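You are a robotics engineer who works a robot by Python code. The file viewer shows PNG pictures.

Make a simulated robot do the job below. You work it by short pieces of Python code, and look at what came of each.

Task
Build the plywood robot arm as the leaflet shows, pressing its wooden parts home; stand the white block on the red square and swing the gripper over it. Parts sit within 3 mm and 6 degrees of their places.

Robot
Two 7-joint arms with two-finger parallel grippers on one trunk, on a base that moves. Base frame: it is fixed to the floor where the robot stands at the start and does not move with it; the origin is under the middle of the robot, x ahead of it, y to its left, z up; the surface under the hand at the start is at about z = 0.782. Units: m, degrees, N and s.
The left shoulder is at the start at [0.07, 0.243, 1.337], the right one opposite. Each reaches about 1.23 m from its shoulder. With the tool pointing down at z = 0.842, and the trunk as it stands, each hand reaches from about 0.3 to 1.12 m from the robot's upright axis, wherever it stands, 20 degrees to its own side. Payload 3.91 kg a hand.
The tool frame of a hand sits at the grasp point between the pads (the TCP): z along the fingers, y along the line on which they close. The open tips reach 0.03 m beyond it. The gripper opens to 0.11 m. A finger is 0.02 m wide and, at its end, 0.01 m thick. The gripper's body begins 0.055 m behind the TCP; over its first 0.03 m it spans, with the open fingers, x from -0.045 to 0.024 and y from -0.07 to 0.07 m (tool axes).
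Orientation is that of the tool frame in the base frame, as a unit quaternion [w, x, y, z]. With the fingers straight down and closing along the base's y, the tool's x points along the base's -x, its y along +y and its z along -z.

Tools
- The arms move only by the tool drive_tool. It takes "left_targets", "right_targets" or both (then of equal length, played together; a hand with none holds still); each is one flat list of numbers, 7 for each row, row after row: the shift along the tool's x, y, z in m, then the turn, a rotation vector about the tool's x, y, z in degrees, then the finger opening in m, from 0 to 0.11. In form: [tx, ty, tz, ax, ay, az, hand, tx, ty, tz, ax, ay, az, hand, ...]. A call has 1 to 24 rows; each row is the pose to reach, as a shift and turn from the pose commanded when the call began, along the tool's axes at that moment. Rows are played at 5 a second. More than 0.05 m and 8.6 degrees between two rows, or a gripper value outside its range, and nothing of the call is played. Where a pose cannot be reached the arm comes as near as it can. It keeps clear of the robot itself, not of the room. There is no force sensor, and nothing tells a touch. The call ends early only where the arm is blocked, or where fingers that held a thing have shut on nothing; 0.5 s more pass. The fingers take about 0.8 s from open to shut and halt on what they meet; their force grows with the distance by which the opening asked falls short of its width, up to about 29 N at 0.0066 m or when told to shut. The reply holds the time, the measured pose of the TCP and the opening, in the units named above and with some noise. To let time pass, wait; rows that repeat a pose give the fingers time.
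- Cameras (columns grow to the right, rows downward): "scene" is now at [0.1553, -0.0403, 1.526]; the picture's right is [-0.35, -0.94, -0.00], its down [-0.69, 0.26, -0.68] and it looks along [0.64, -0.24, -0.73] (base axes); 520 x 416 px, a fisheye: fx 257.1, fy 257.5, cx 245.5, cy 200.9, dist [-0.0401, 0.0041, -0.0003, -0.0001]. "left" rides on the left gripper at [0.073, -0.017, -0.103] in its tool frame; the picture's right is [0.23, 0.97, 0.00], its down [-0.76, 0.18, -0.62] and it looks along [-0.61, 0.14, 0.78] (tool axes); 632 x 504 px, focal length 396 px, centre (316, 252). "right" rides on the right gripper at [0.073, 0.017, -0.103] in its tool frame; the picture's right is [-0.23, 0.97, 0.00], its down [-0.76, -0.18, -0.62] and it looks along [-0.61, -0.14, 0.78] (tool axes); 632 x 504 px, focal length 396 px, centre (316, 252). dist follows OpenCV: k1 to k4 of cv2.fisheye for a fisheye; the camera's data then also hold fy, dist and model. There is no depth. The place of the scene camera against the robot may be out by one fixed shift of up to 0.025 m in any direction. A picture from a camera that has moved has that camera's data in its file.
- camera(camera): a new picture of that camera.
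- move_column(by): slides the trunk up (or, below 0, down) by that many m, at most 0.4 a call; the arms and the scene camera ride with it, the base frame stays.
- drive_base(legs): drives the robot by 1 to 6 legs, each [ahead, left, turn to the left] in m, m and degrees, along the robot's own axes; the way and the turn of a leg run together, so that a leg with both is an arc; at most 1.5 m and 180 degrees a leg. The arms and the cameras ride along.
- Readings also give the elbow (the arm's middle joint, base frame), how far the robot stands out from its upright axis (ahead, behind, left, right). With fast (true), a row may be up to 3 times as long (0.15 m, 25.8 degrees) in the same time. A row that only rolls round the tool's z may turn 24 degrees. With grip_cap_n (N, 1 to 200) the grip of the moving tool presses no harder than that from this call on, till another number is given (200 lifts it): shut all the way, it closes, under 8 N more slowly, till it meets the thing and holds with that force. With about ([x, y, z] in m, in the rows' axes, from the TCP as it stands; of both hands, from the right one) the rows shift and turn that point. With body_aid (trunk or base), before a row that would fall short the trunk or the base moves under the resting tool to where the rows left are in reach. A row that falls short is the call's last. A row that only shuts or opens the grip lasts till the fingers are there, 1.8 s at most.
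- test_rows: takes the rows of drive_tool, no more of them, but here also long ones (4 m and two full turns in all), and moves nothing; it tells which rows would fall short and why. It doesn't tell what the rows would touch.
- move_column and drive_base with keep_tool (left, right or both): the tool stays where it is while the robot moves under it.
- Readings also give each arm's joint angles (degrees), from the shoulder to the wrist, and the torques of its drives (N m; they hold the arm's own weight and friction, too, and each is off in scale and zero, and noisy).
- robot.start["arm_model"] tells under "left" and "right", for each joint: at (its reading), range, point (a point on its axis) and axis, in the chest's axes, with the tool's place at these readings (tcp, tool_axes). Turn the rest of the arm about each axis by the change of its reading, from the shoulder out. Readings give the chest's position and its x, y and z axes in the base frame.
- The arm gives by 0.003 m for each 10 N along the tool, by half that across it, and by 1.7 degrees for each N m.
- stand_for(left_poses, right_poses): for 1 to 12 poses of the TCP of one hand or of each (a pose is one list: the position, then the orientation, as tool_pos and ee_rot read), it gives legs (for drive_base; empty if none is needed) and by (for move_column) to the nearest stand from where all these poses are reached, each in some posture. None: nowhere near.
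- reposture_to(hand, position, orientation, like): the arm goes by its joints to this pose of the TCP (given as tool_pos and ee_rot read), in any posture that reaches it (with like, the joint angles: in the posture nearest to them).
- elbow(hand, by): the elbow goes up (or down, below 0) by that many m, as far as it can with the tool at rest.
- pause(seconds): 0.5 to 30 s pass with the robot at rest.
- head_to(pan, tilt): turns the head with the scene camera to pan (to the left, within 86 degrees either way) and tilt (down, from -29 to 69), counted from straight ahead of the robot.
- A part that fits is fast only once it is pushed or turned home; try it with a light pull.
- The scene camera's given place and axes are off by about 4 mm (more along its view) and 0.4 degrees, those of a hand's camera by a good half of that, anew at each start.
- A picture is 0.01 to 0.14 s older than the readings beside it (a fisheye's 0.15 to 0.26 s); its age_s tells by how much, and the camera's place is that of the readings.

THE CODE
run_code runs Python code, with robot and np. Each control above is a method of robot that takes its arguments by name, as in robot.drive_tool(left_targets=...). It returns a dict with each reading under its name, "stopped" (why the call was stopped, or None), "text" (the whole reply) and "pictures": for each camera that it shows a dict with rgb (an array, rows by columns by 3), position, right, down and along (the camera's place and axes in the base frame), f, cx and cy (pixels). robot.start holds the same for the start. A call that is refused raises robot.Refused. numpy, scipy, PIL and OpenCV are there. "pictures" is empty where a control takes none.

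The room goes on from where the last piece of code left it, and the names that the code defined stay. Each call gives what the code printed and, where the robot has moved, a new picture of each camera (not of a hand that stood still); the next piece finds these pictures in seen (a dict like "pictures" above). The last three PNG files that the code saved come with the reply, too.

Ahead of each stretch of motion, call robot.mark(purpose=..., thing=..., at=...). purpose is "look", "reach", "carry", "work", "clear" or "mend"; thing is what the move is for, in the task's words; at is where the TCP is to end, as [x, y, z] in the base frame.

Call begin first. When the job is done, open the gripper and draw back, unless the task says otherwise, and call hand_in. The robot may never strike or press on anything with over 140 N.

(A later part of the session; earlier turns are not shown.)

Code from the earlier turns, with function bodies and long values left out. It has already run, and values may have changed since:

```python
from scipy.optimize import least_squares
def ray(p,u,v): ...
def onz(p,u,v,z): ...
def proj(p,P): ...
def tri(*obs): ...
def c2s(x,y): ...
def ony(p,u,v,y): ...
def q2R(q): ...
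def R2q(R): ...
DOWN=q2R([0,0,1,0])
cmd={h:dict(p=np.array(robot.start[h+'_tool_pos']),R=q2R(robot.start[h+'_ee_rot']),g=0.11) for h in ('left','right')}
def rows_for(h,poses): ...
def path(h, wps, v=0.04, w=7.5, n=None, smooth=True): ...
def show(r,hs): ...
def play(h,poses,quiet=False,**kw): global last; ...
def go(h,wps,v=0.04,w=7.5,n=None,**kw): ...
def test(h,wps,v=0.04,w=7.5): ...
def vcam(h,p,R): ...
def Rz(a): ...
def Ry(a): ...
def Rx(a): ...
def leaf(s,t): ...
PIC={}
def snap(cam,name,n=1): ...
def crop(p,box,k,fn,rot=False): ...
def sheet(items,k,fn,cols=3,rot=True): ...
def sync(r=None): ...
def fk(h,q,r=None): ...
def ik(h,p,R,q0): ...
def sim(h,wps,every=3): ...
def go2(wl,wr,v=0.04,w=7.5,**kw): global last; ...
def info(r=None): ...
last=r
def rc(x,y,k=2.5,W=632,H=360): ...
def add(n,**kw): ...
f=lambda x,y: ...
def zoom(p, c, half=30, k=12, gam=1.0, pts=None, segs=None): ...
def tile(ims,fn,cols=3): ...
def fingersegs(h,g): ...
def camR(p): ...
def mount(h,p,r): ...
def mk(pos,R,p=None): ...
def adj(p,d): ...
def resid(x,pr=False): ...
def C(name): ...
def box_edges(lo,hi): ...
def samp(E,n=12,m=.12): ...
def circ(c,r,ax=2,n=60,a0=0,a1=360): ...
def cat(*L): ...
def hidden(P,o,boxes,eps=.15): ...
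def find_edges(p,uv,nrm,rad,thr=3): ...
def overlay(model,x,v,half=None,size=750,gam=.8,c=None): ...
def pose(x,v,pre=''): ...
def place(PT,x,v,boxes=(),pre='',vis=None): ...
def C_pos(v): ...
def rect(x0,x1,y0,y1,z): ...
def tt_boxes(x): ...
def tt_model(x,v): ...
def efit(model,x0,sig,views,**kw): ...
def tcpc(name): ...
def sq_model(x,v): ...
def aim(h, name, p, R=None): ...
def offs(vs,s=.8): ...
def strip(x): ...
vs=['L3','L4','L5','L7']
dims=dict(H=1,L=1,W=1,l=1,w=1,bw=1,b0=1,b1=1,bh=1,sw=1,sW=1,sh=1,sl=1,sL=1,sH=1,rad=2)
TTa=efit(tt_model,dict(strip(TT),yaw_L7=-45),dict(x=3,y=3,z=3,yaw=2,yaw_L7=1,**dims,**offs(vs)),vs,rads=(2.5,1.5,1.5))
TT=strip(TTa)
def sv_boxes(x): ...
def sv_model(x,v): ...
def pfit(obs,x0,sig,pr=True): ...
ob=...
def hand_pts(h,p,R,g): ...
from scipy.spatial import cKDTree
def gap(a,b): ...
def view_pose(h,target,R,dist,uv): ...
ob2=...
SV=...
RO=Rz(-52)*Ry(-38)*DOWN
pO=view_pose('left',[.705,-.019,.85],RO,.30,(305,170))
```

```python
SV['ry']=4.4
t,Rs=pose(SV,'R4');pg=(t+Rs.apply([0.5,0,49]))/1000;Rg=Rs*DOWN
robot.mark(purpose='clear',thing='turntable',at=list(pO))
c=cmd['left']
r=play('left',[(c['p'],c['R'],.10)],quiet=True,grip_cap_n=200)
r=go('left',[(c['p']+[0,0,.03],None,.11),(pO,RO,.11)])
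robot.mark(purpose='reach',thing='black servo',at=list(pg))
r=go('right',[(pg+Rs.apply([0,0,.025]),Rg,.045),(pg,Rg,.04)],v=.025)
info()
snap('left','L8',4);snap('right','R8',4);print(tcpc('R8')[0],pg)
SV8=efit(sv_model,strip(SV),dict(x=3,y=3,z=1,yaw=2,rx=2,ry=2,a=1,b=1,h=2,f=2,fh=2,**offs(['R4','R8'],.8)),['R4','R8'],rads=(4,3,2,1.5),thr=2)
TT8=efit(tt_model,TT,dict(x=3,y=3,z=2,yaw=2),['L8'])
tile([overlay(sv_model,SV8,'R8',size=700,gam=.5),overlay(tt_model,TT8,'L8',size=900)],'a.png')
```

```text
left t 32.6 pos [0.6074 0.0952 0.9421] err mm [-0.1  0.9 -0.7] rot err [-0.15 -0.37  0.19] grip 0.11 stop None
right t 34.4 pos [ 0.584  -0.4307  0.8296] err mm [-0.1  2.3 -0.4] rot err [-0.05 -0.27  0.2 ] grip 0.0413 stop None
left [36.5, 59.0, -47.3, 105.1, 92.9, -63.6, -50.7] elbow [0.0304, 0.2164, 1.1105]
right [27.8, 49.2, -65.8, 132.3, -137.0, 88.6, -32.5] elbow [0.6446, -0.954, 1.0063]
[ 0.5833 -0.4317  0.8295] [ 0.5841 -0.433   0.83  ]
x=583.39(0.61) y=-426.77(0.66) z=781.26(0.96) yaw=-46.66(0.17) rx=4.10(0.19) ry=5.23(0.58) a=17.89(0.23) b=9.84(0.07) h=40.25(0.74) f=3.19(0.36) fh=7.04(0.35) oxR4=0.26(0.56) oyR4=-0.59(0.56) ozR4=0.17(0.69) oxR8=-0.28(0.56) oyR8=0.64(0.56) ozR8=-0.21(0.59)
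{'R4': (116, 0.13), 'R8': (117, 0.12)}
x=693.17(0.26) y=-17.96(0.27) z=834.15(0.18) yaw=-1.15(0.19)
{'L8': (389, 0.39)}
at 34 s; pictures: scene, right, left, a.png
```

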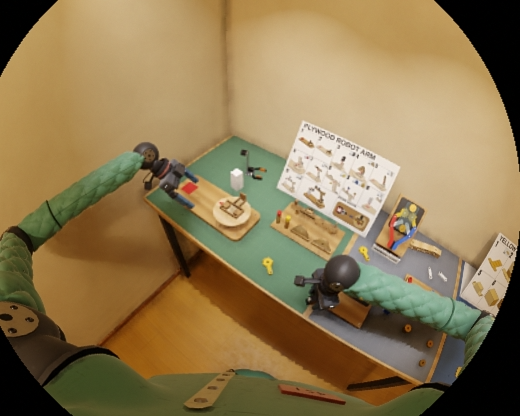

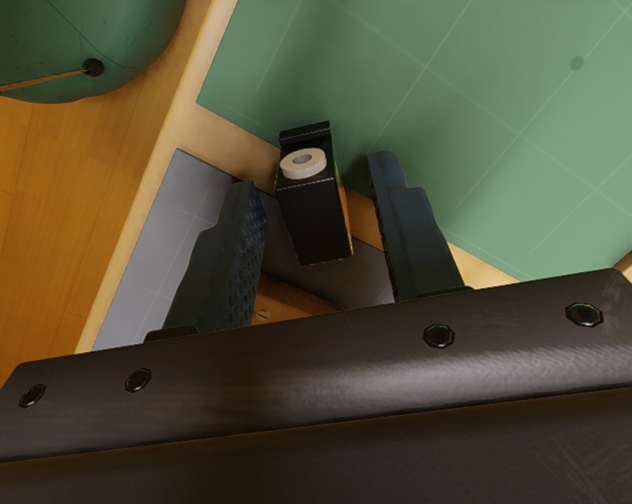

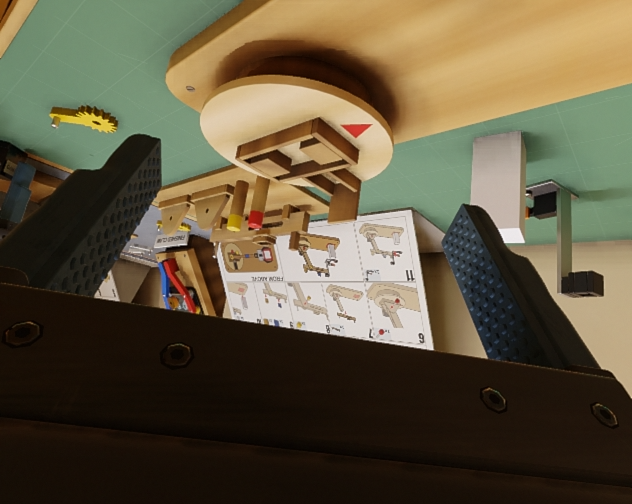

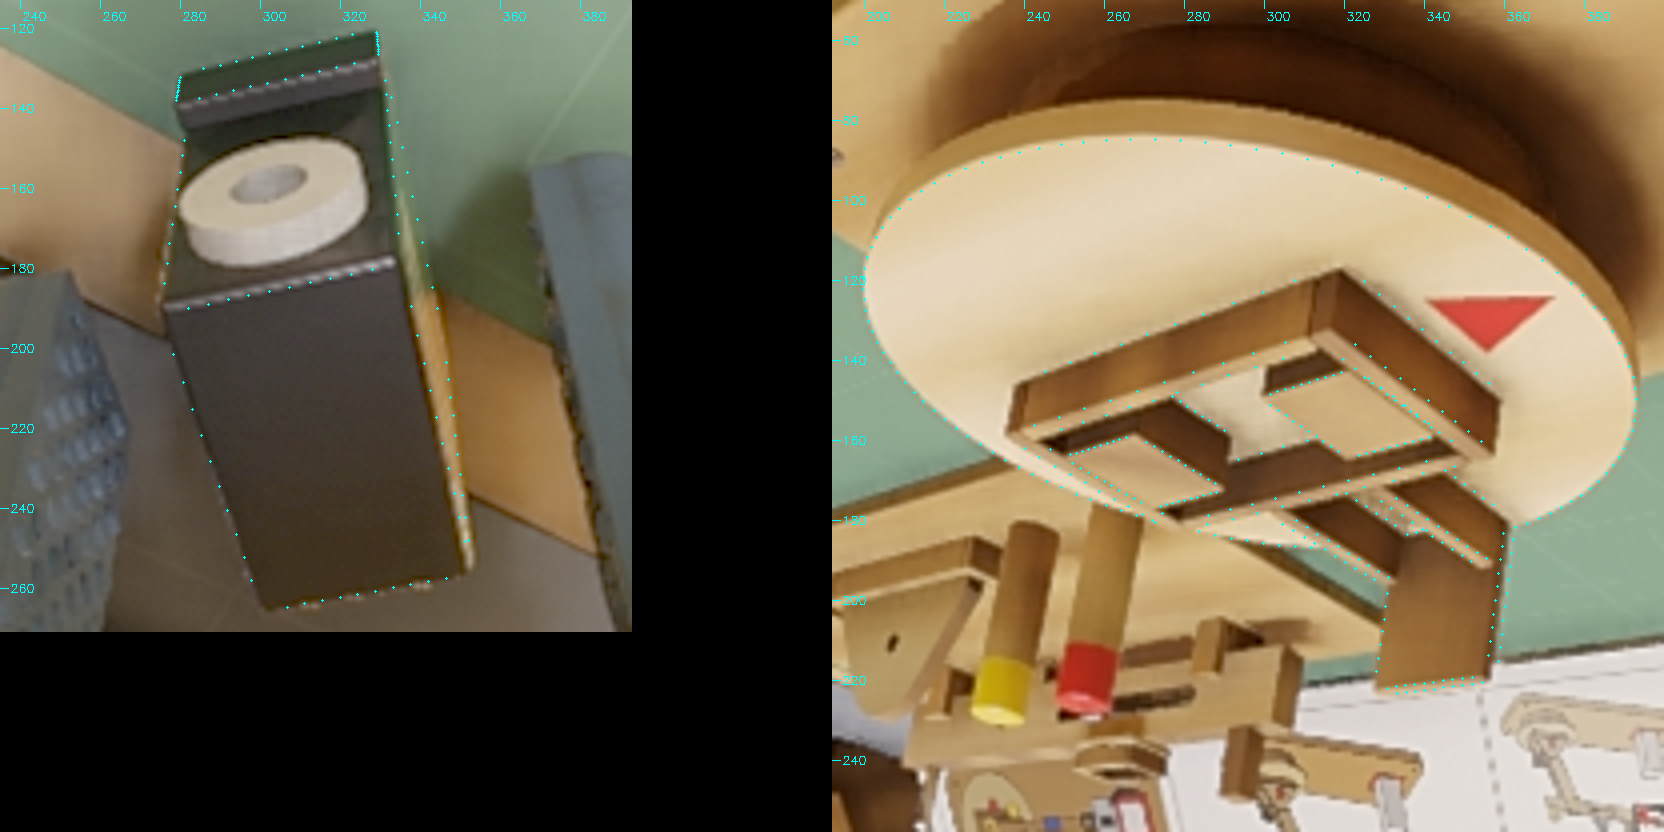

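```python
vs=['L4','L5','L7','L8']
TTa=efit(tt_model,dict(strip(TT),H=11.7,bh=11.7,yaw_L4=45,yaw_L5=45),dict(x=3,y=3,z=3,yaw=2,yaw_L4=1,yaw_L5=1,**dims,**offs(vs)),vs,rads=(2,1.5,1.5))
TT=strip(TTa)
def inhand(x,v,pre=''):
    t,R=pose(x,v,pre);a,Ra=tcpc(v);return Ra.inv().apply(t-a*1000),Ra.inv()*R
print(inhand(SV8,'R8')[0])
def tt(P,x=None,v=''):
    t,R=pose(x or TT,v);return (t+R.apply(np.array(P,float)))/1000
c=cmd['right']
r=play('right',[(c['p'],c['R'],0)])
Rt=Rz(TT['yaw'])*DOWN;ph=tt([42-3.5,0,49+19])
robot.mark(purpose='carry',thing='black servo',at=list(tt([42.5,0,49])))
r=go('right',[(c['p']+[0,0.005,.05],None,None),(ph+[-.012,-.04,.03],Rt,None),(ph+[-.002,0,.018],Rt,None),(ph,Rt,None)])
info();snap('left','L9',4);snap('right','R9',4);print(tcpc('R9')[0],ph)
```

```text
x=693.48(0.47) y=-18.90(0.40) z=833.53(0.59) yaw=-1.28(0.06) yaw_L4=44.96(0.08) yaw_L5=45.06(0.08) H=11.13(0.09) L=40.41(0.14) W=22.71(0.08) l=35.87(0.12) w=19.29(0.08) bw=11.94(0.05) b0=15.25(0.07) b1=15.46(0.08) bh=11.29(0.08) sw=10.67(0.06) sW=14.34(0.06) sh=11.53(0.15) sl=61.75(0.22) sL=65.15(0.31) sH=34.82(0.19) rad=68.77(0.22) oxL4=-0.18(0.42) oyL4=-0.05(0.46) ozL4=-0.05(0.42) oxL5=0.13(0.42) oyL5=0.05(0.46) ozL5=-0.11(0.40) oxL7=-0.13(0.40) oyL7=-0.27(0.41) ozL7=0.03(0.40) oxL8=0.19(0.50) oyL8=0.28(0.68) ozL8=0.10(0.42)
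{'L4': (421, 0.15), 'L5': (377, 0.23), 'L7': (377, 0.24), 'L8': (399, 0.33)}
[ 0.6655  0.2158 48.7468]
right t 35.4 pos [ 0.5844 -0.4311  0.8296] err mm [ 0.3  1.9 -0.4] rot err [-0.04 -0.27  0.16] grip 0.019 stop None
right t 38.7 pos [ 0.7324 -0.0178  0.9009] err mm [ 0.4  2.  -0.6] rot err [-0.   -0.11  0.02] grip 0.019 stop None
left [36.5, 59.1, -47.4, 105.8, 92.5, -63.5, -50.0] elbow [0.0294, 0.2197, 1.1099]
right [59.1, 9.3, -72.7, 81.9, -122.4, 95.4, -84.3] elbow [0.7327, -0.5256, 1.0688]
[ 0.7316 -0.0174  0.9008] [ 0.732  -0.0198  0.9015]
at 39 s; pictures: scene, right
```

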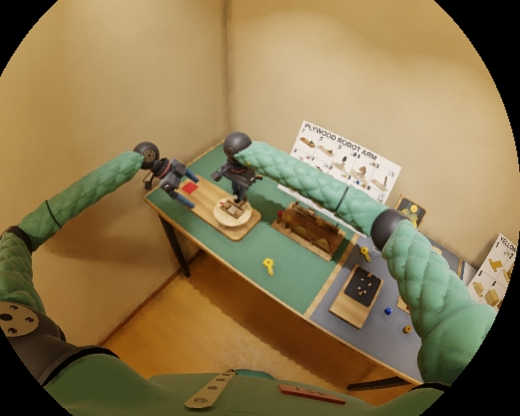

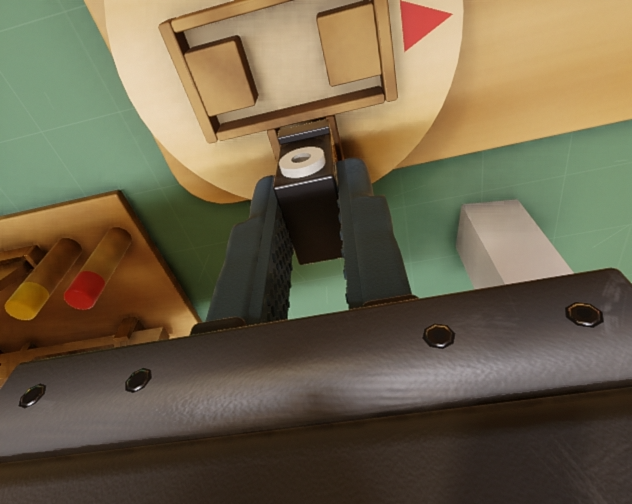

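```python
OCC={}
def hand_boxes(name,g):
    a,R=tcpc(name);a=a*1000;g=g*1000
    B=[([-47,-75,-135],[26,75,-54])]
    for lo,hi in [([-11,g/2+.4,5],[11,g/2+12,30.5]),([-13,g/2+.4,-60],[13,g/2+19,8])]:
        B+=[(lo,hi),([lo[0],-hi[1],lo[2]],[hi[0],-lo[1],hi[2]])]
    return [(a,R,B)]
def with_occ(model,extra=()):
    def m(x,v):
        P,T,V=model(x,v);o=C_pos(v)*1000
        for t,R,B in list(OCC.get(v,[]))+list(extra):
            V=V&~hidden(R.inv().apply(P-t),R.inv().apply(o-t),B)
        return P,T,V
    return m
N=[9]
def both(n=3):
    N[0]+=1;l,r_='L%d'%N[0],'R%d'%N[0];snap('left',l,n);snap('right',r_,n)
    OCC[l]=OCC[r_]=hand_boxes(l,last['left_grip_width'])+hand_boxes(r_,last['right_grip_width']);print('views',l,r_,'tcp by camera',tcpc(l)[0],tcpc(r_)[0]);return l,r_
OCC['L9']=OCC['R9']=hand_boxes('L9',.11)+hand_boxes('R9',.019)
def setpose(x,t,R):
    e=R.as_euler('ZYX',degrees=True);return dict(strip(x),x=t[0],y=t[1],z=t[2],yaw=e[0],ry=e[1],rx=e[2])
def held(x,ih,v):
    a,Ra=tcpc(v);return setpose(x,a*1000+Ra.apply(ih[0]),Ra*ih[1])
def rel(x,v,T_,pr=True):
    t,R=pose(x,v);t0,R0_=pose(T_,v);d=R0_.inv().apply(t-t0);e=(R0_.inv()*R).as_euler('ZYX',degrees=True)[::-1]
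    if pr: print(v,'rel mm',d.round(2),'rx ry yaw',e.round(2))
    return d,R0_.inv()*R
def grow(B,e=1.5): return [(np.array(a)-e,np.array(b)+e) for a,b in B]
def ofs(x): return {k:v for k,v in x.items() if k[:2] in('ox','oy','oz')}
ihS=inhand(SV8,'R8');S9=held(SV8,ihS,'R9');vs=['L9','R9']
mt=with_occ(tt_model,[(*pose(S9,''),grow(sv_boxes(S9)))])
T9=efit(mt,TT,dict(yaw=1,**offs(vs,1.5)),vs)
ms=with_occ(sv_model)
S9=efit(ms,dict(S9,**ofs(T9)),dict(x=2,y=2,z=2,yaw=1,rx=1,ry=2),vs,rads=(3,2,1.5),thr=2);rel(S9,'R9',T9);print(inhand(S9,'R9')[0])
tile([overlay(ms,S9,v,size=600,gam=.5) for v in vs]+[overlay(mt,T9,v,size=700) for v in vs],'a.png',2)
```

```text
yaw=-1.51(0.12) oxL9=0.04(0.25) oyL9=0.78(0.27) ozL9=-0.23(0.19) oxR9=-0.68(0.08) oyR9=-0.19(0.05) ozR9=-1.68(0.15)
{'L9': (349, 0.36), 'R9': (203, 0.44)}
x=731.75(0.13) y=-17.26(0.16) z=853.48(0.17) yaw=-1.20(0.37) rx=-0.03(0.26) ry=-0.42(0.22)
{'L9': (83, 0.43), 'R9': (93, 0.26)}
R9 rel mm [38.21  2.65 19.95] rx ry yaw [-0.03 -0.42  0.31]
[ 0.6266  0.0485 49.0324]
at 39 s; pictures: a.png
```

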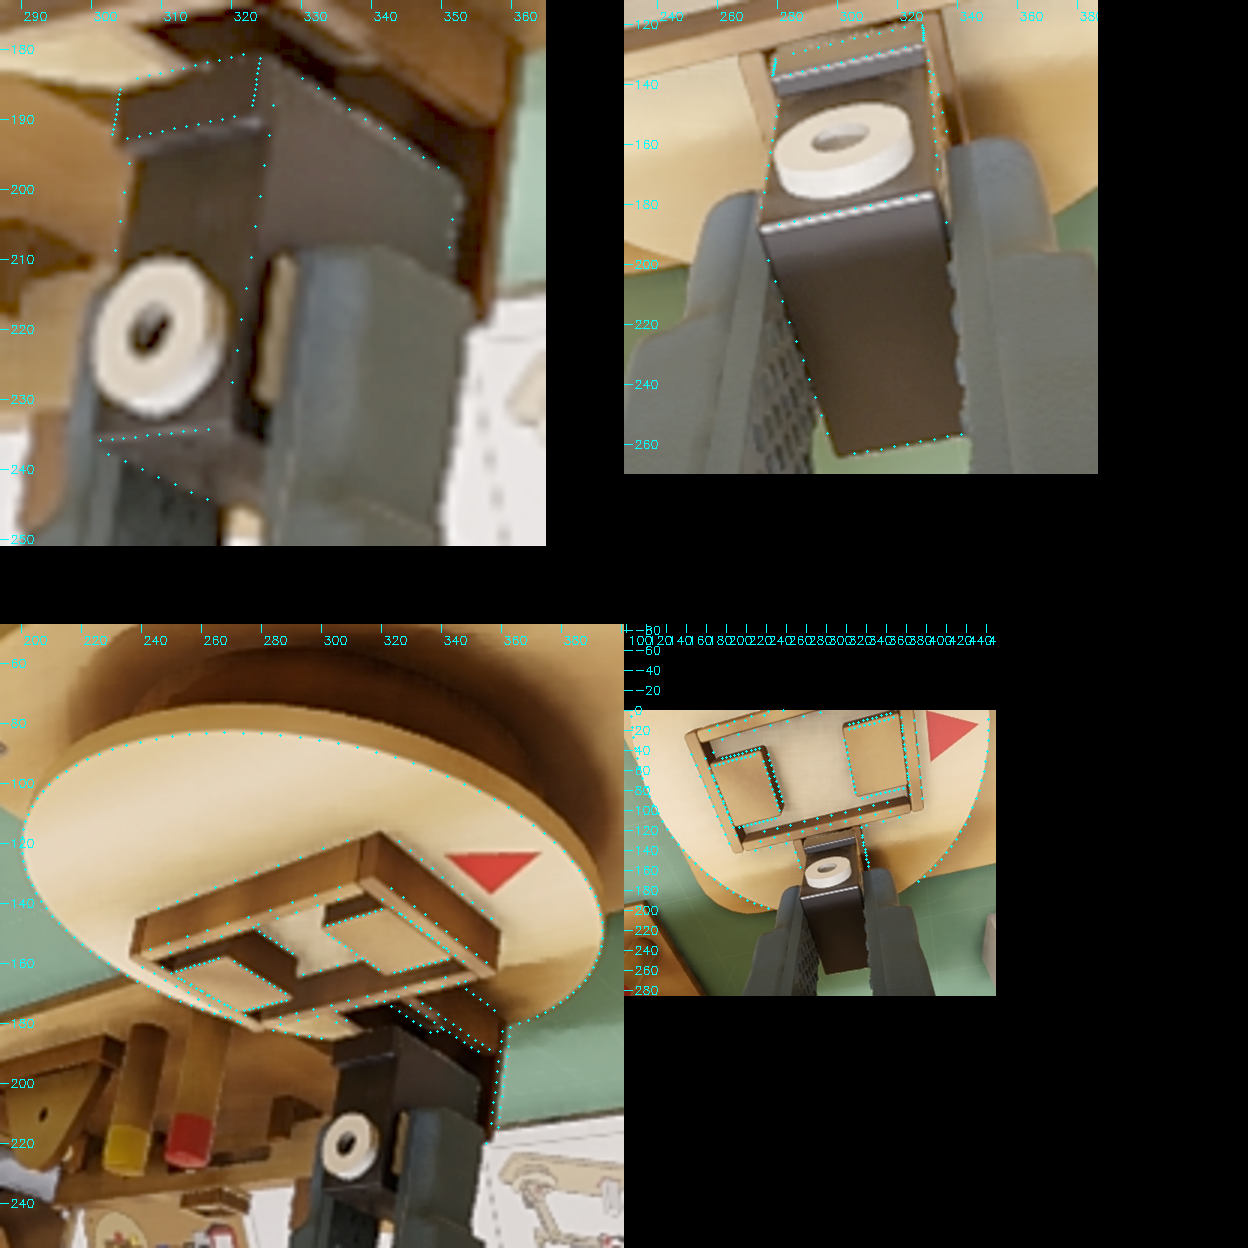

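```python
def corr(h,x,v,T_,dl,Rl=None):
    # command that takes the held part x (seen in view v of hand h) to the place dl, Rl in the frame T_
    t,R=pose(x,v);t0,R0_=pose(T_,v);a,Ra=tcpc(v)
    dR=(R0_*Rl if Rl is not None else R0_)*R.inv()
    new=t0+R0_.apply(np.array(dl,float))+dR.apply(a*1000-t)
    return cmd[h]['p']+new/1000-a,dR*cmd[h]['R']
def measure(model,boxes,x,ih,h='right',T0=None,tmodel=None,fn='a.png',thr=2,sig=None):
    vs=both();v=vs[h=='right'];S=held(x,ih,v)
    mt=with_occ(tmodel or tt_model,[(*pose(S,''),grow(boxes(S)))]+FIX)
    T_=efit(mt,T0 or TT,dict(yaw=1,**offs(vs,1.5)),vs)
    S=dict(S,**ofs(T_))
    for k in 'xyz': S[k]-=T_['o'+k+v]
    ms=with_occ(model,[(*pose(T_,''),tt_boxes(T_))]+FIX if tmodel is None else FIX)
    S=efit(ms,S,sig or dict(x=2,y=2,z=2,yaw=1,rx=1,ry=2),vs,rads=(3,2,1.5),thr=thr);rel(S,v,T_);print('in hand',inhand(S,v)[0])
    tile([overlay(ms,S,u,size=800,gam=.6) for u in vs],fn,2);return S,T_,v
FIX=[]
ihS=inhand(S9,'R9')
p,R=corr('right',S9,'R9',T9,[42.5,0,13.5])
r=go('right',[(p,R,None)],v=.006)
S,T_,v=measure(sv_model,sv_boxes,S9,ihS)
```

```text
right t 39.6 pos [ 0.7359 -0.0203  0.8946] err mm [-0.6  2.3 -0.5] rot err [0.31 0.04 0.33] grip 0.019 stop None
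views L10 R10 tcp by camera [0.6058 0.095  0.9414] [ 0.7356 -0.0208  0.8947]
yaw=-1.33(0.09) oxL10=-1.29(0.24) oyL10=0.41(0.25) ozL10=0.18(0.19) oxR10=-0.95(0.05) oyR10=-1.16(0.04) ozR10=-1.25(0.11)
{'L10': (336, 0.39), 'R10': (238, 0.25)}
x=735.33(0.12) y=-19.36(0.13) z=846.99(0.15) yaw=-0.89(0.34) rx=0.34(0.23) ry=0.36(0.20)
{'L10': (84, 0.2), 'R10': (91, 0.25)}
R10 rel mm [41.85  0.51 13.46] rx ry yaw [0.34 0.36 0.44]
in hand [ 0.988   0.0903 48.9701]
at 40 s; pictures: scene, right, a.png
```

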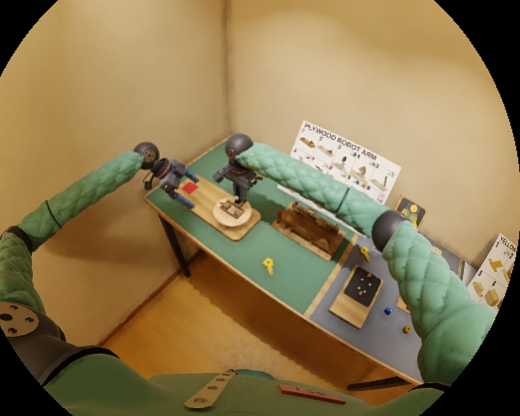

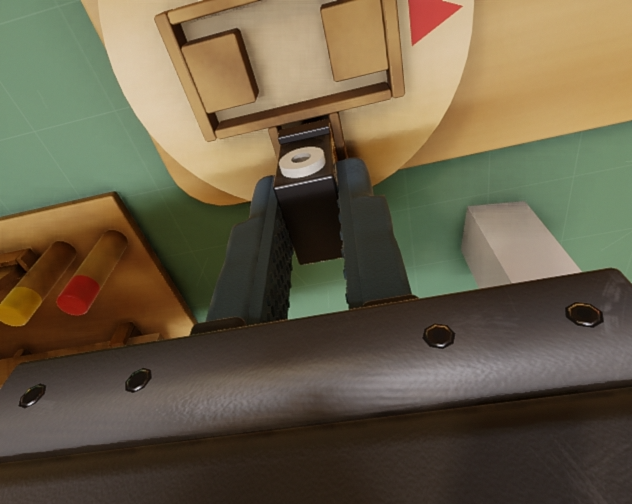

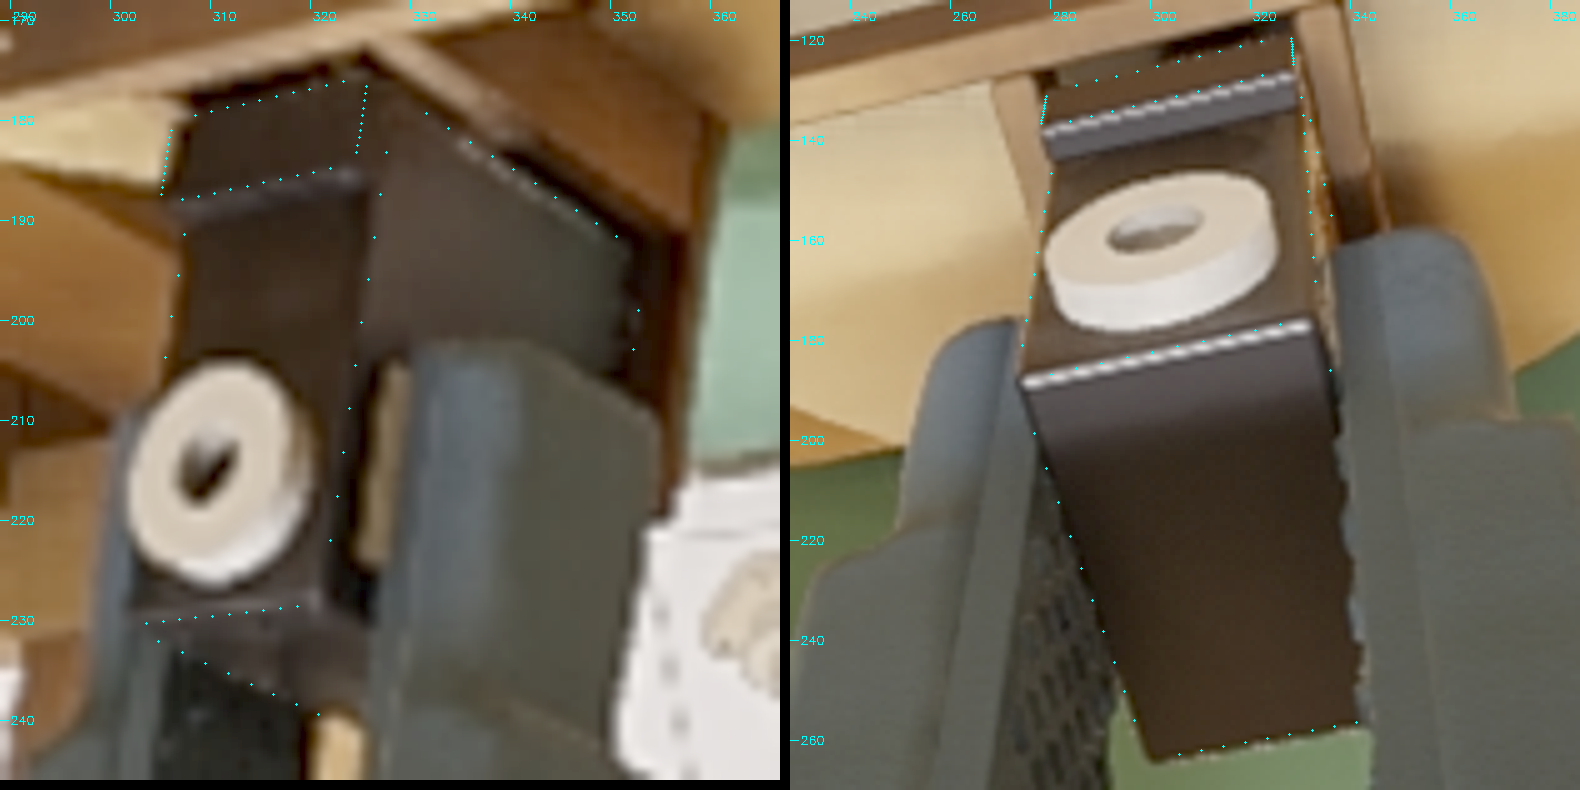

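```python
def force(h,r0,r1):
    q=np.array(r1[h+'_joint angles'],float);p0,R0_,_=fk(h,q,r1);J=[]
    for i in range(7):
        d=q.copy();d[i]+=.1;J.append((fk(h,d,r1)[0]-p0)/np.radians(.1))
    dt=np.array(r1[h+'_joint torques'])-np.array(r0[h+'_joint torques']);w=1/np.array([1,1,.5,.5,.1,.1,.1])
    F=np.linalg.lstsq(np.array(J)*w[:,None],dt*w,rcond=None)[0];print('dtorque',dt.round(2),'push N',F.round(1));return F
r0=last;ihS=inhand(S,v)
p,R=corr('right',S,v,T_,[42.4,-.15,12.8])
r=play('right',[(p,R,0)]+[(p+[0,0,-d/1000],R,0) for d in (3,7,11,14)])
force('right',r0,r)
S,T_,v=measure(sv_model,sv_boxes,S,ihS)
```

```text
right t 40.8 pos [ 0.7363 -0.0205  0.8825] err mm [-0.5  2.4  2.1] rot err [0.18 0.05 0.31] grip 0.019 stop None
dtorque [-3.04 -0.43 -2.51 -0.79  0.09 -0.35  0.04] push N [-0.7  1.8 -5.2]
views L11 R11 tcp by camera [0.6059 0.0947 0.9416] [ 0.7351 -0.0214  0.8809]
yaw=-1.93(0.08) oxL11=-1.21(0.25) oyL11=0.22(0.26) ozL11=0.24(0.19) oxR11=-1.28(0.04) oyR11=-0.93(0.04) ozR11=-1.53(0.10)
{'L11': (335, 0.41), 'R11': (232, 0.27)}
x=736.10(0.31) y=-20.65(0.20) z=833.74(0.22) yaw=-1.74(0.47) rx=-0.24(0.32) ry=-0.95(0.38)
{'L11': (30, 0.3), 'R11': (51, 0.25)}
R11 rel mm [42.65 -0.31  0.21] rx ry yaw [-0.24 -0.95  0.19]
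in hand [ 0.2481 -0.047  48.6668]
at 41 s; pictures: scene, right, a.png
```

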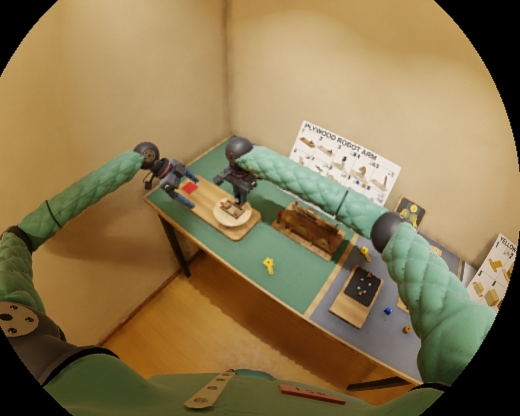

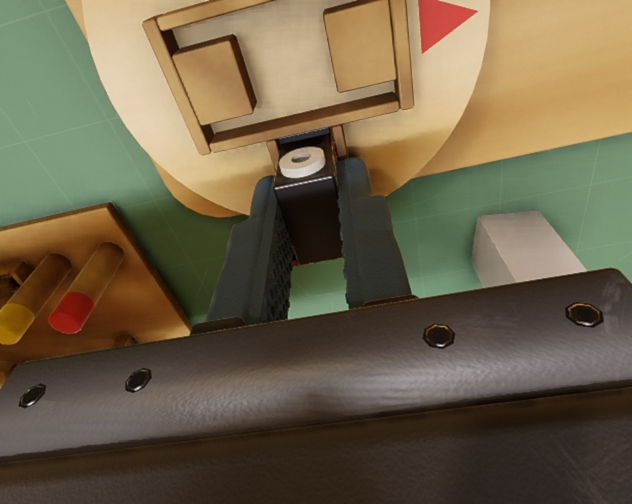

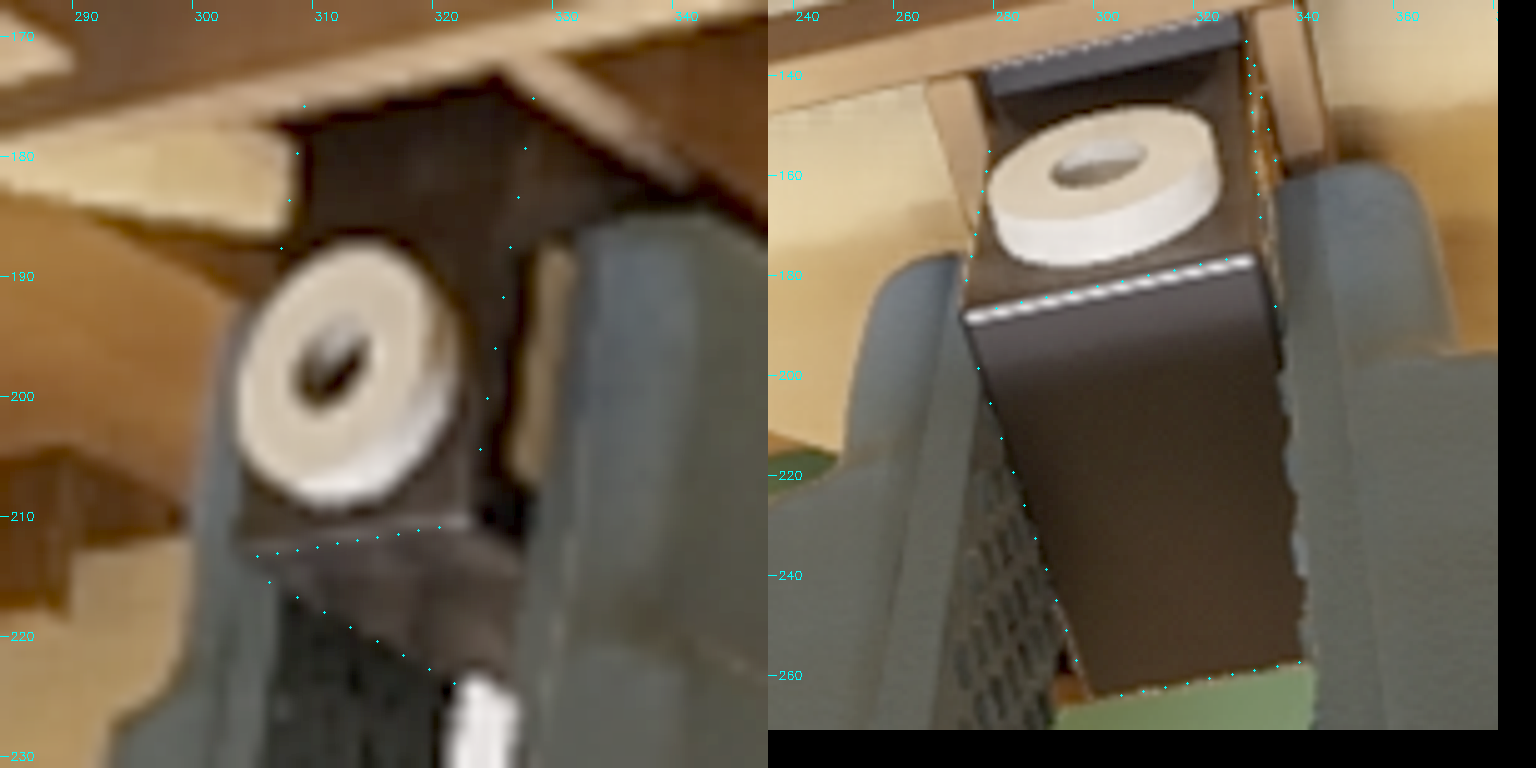

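```python
TT['yaw']=T_['yaw'];SVf=strip(S)
tile([zoom(PIC['R3'],(185,100),65,7,.8),zoom(PIC['R3'],(305,75),65,7,.8),zoom(PIC['L8'],(195,212),45,10,.8),zoom(PIC['L8'],(265,215),55,8,.8)],'a.png',2)
```

```text
at 41 s; pictures: a.png
```

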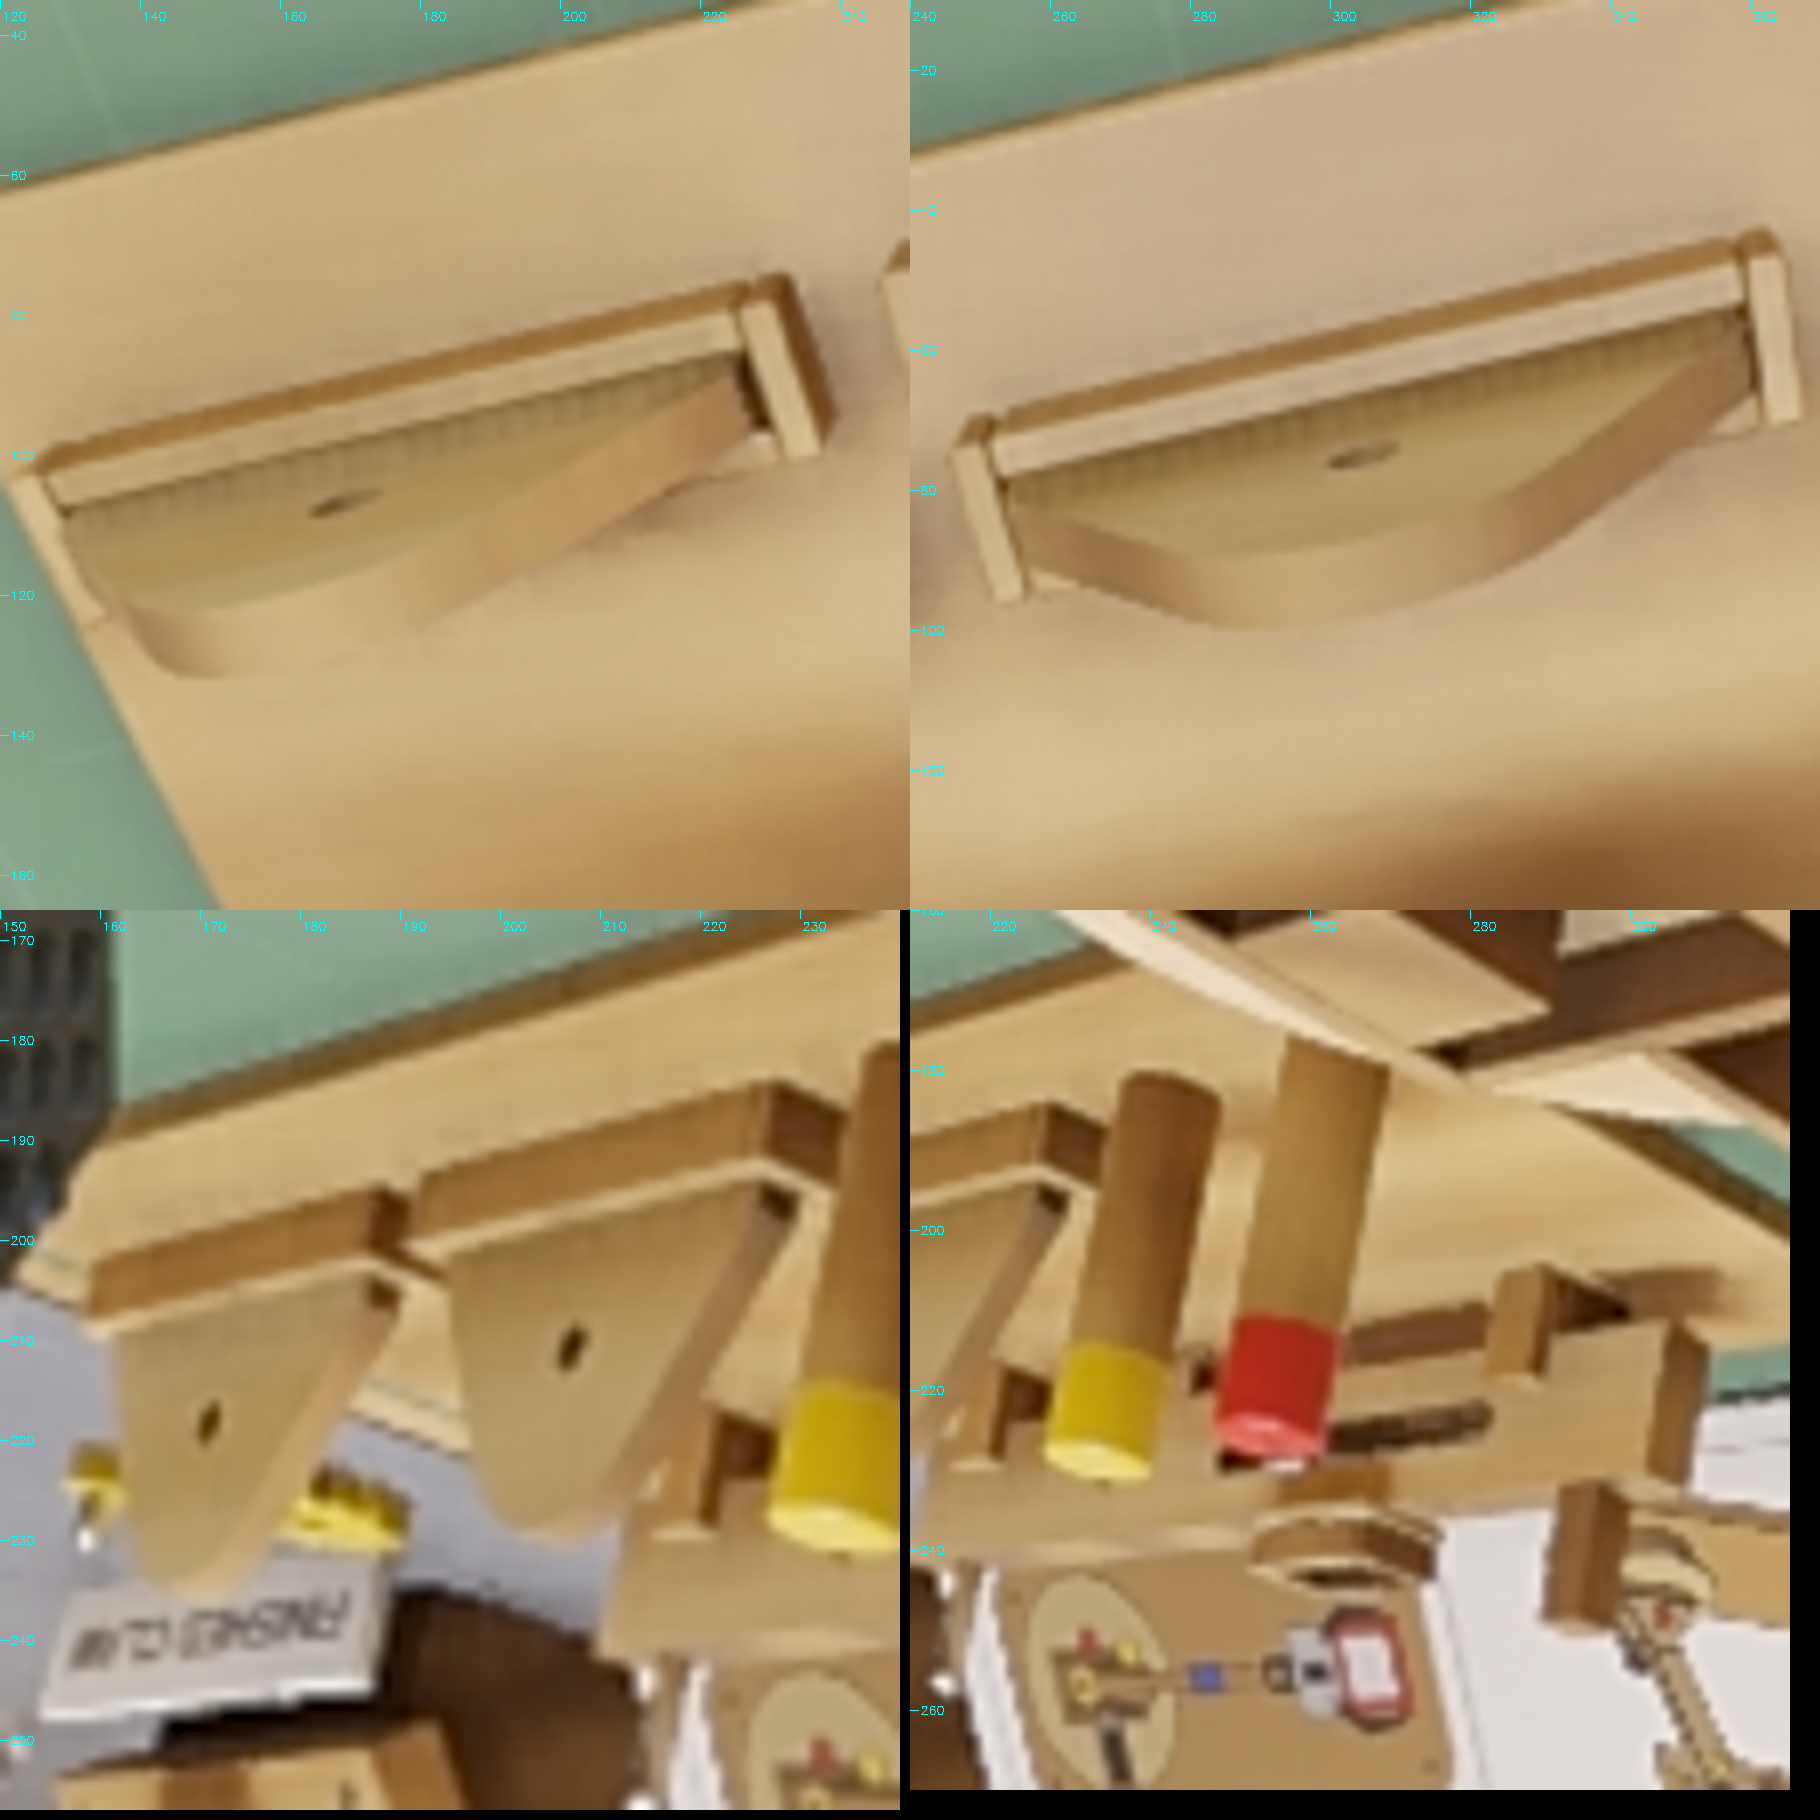

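```python
R3c,L8c=C('R3'),C('L8')
print('holeA',tri((R3c,240+452/7,10+455/7),(L8c,150+572/10,167+438/10)))
print('holeB',tri((R3c,120+347/7,35+504/7),(L8c,150+210/10,167+514/10)))
print('holder bottom',tri((R3c,240+865/7,10+228/7),(L8c,150+782/10,167+169/10)))
print('holder top',tri((R3c,240+872/7,10+252/7),(L8c,150+765/10,167+247/10)))
print('shoulder',tri((R3c,240+835/7,10+330/7),(L8c,150+760/10,167+295/10)))
def ck_geo(x,n=10):
    hl,s,r,zc=x['hl'],x['s'],x['r'],x['zc'];d=np.hypot(hl,s-zc);a=np.degrees(np.arctan2(s-zc,hl)+np.arccos(r/d));ty,tz=r*np.cos(np.radians(a)),zc+r*np.sin(np.radians(a))
    out=[];nr=[]
    for f in(-x['t'],x['t']):
        E=[([f,-hl,0],[f,hl,0]),([f,hl,0],[f,hl,s]),([f,hl,s],[f,ty,tz]),([f,-ty,tz],[f,-hl,s]),([f,-hl,s],[f,-hl,0])]
        P,T=cat(samp(E,n),circ([f,0,zc],r,0,16,a,180-a));out.append((P,T));nr.append((np.tile([np.sign(f),0,0],(len(P),1)),np.stack([0*T[:,0],T[:,2],-T[:,1]],1)))
        P,T=circ([f,0,x['zh']],x['rh'],0,16);out.append((P,T));nr.append((np.tile([np.sign(f),0,0],(16,1)),)*2)
    for k in(-1,1):
        for z,n2 in((0,[0,0,-1]),(s,[0,k*np.cos(np.radians(a)),np.sin(np.radians(a))])):
            out.append(samp([([-x['t'],k*hl,z],[x['t'],k*hl,z])],5,.25));nr.append((np.tile([0,k,0],(5,1)),np.tile(n2,(5,1))))
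    return cat(*out),cat(*nr)
def ck_boxes(x):
    top=x['zc']+x['r'];B=[([-x['t'],-x['hl'],0],[x['t'],x['hl'],x['s']])];(P,_),_=ck_geo(x)
    P=P[np.hypot(P[:,1],P[:,2]-x['zh'])>6]
    for z in np.linspace(x['s'],top,8)[:-1]:
        w=np.abs(P[P[:,2]>=z,1]).max();B.append(([-x['t'],-w,z],[x['t'],w,z+(top-x['s'])/7]))
    return B
def ck_model(x,v,zmin=-1):
    (P,T),(n1,n2)=ck_geo(x);t,R=pose(x,v);D=R.inv().apply(C_pos(v)*1000-t)-P
    return place((P,T),x,v,vis=(((D*n1).sum(1)>0)|((D*n2).sum(1)>0))&(P[:,2]>zmin))
ckt=lambda x,v:ck_model(x,v,12)
CK=dict(x=777,y=-263,z=787,yaw=-1,hl=35,s=15,r=16,zc=39,t=3,zh=30,rh=3)
CKA=efit(ckt,CK,dict(x=3,y=3,yaw=2,ry=2,hl=1,s=3,r=3,zc=4,t=.5,zh=3,rh=1,**offs(['R3','L8'],1)),['R3','L8'],rads=(6,4,3,2,1.5),thr=1.5)
tile([overlay(ckt,CKA,u,size=800) for u in('R3','L8')],'a.png')
```

```text
holeA (array([ 0.7737, -0.2633,  0.8191]), [2.1, 2.1])
holeB (array([ 0.7718, -0.3526,  0.8197]), [1.95, 1.95])
holder bottom (array([ 0.7705, -0.2231,  0.7903]), [2.19, 2.19])
holder top (array([ 0.7706, -0.2234,  0.8005]), [2.27, 2.27])
shoulder (array([ 0.7748, -0.2282,  0.8046]), [1.81, 1.81])
x=776.84(0.85) y=-263.27(0.92) yaw=-1.28(0.23) ry=-0.07(0.39) hl=36.19(0.23) s=15.04(1.05) r=19.15(0.68) zc=37.48(1.33) t=3.01(0.06) zh=31.91(1.05) rh=2.95(0.24) oxR3=-1.65(0.76) oyR3=-0.91(0.89) ozR3=-0.27(0.96) oxL8=1.63(0.78) oyL8=0.88(0.93) ozL8=0.39(0.85)
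{'R3': (100, 0.1), 'L8': (79, 0.19)}
at 41 s; pictures: a.png
```

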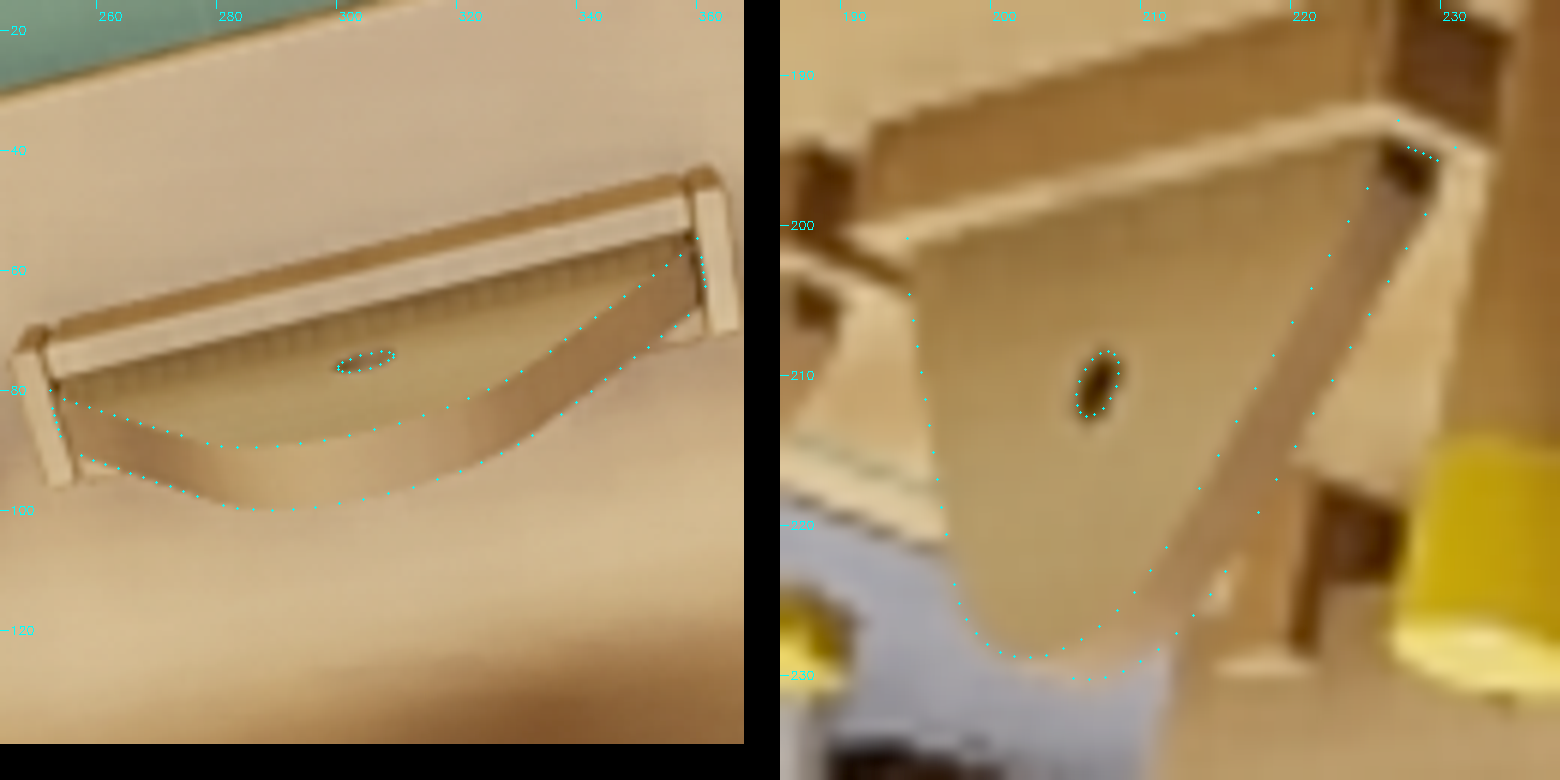

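```python
Rc=Rz(-91.3)*DOWN
for b in [([.678,-.019,.905],Rc,.02),([.709,-.019,.905],Rc,.02),([.678,-.019,.94],Rc,.02)]: print(gap((pO,RO,.11),b))
c=cmd['right'];robot.mark(purpose='clear',thing='black servo',at=list(c['p']+[0,0,.04]))
play('right',[(c['p']+[0,0,.001],c['R'],.034)]*2,quiet=True)
go('right',[(c['p']+[0,0,.04],None,None)],v=.03,quiet=True)
robot.mark(purpose='reach',thing='first wooden cheek',at=[.776,-.2637,.86])
r=go('right',[([.76,-.12,.935],Rz(-35)*DOWN,.03),([.776,-.2655,.895],Rc,.03)],w=8.2)
info();l,v=both()
CKA2=efit(with_occ(ckt),dict(strip(CKA),z=788.5,zc=36,s=13.5,zh=30.4),dict(x=3,y=3,yaw=2,ry=2,hl=1,s=3,r=3,zc=4,t=.5,zh=3,rh=1,**offs(['R3',l,v],1.2)),['R3',l,v],rads=(6,4,3,2,1.5),thr=1.5)
print(inhand(CKA2,v)[0])
tile([overlay(with_occ(ckt),CKA2,u,size=800) for u in(l,v)],'a.png')
```

```text
0.047
0.066
0.049
right t 45.7 pos [ 0.7763 -0.2641  0.8955] err mm [0.3 1.4 0.5] rot err [ 0.08 -0.08  0.33] grip 0.0311 stop None
left [36.4, 59.1, -47.3, 105.4, 92.9, -63.5, -50.5] elbow [0.0279, 0.2171, 1.1092]
right [43.5, 31.2, -57.6, 106.1, -127.0, 102.4, -1.6] elbow [0.7163, -0.761, 1.0033]
views L12 R12 tcp by camera [0.6059 0.0953 0.9413] [ 0.7749 -0.2642  0.8945]
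x=776.25(0.75) y=-263.81(0.85) yaw=-1.55(0.20) ry=0.19(0.23) hl=36.36(0.22) s=12.88(1.07) r=20.44(0.54) zc=34.28(1.24) t=3.00(0.05) zh=30.33(1.05) rh=2.93(0.23) oxR3=-1.20(0.74) oyR3=-0.49(0.81) ozR3=-0.52(1.02) oxL12=0.85(0.84) oyL12=0.60(1.07) ozL12=0.08(0.89) oxR12=0.24(0.76) oyR12=-0.20(0.79) ozR12=0.17(0.85)
{'R3': (98, 0.2), 'L12': (76, 0.15), 'R12': (96, 0.21)}
[  0.0916   1.601  105.8665]
at 46 s; pictures: scene, right, a.png
```

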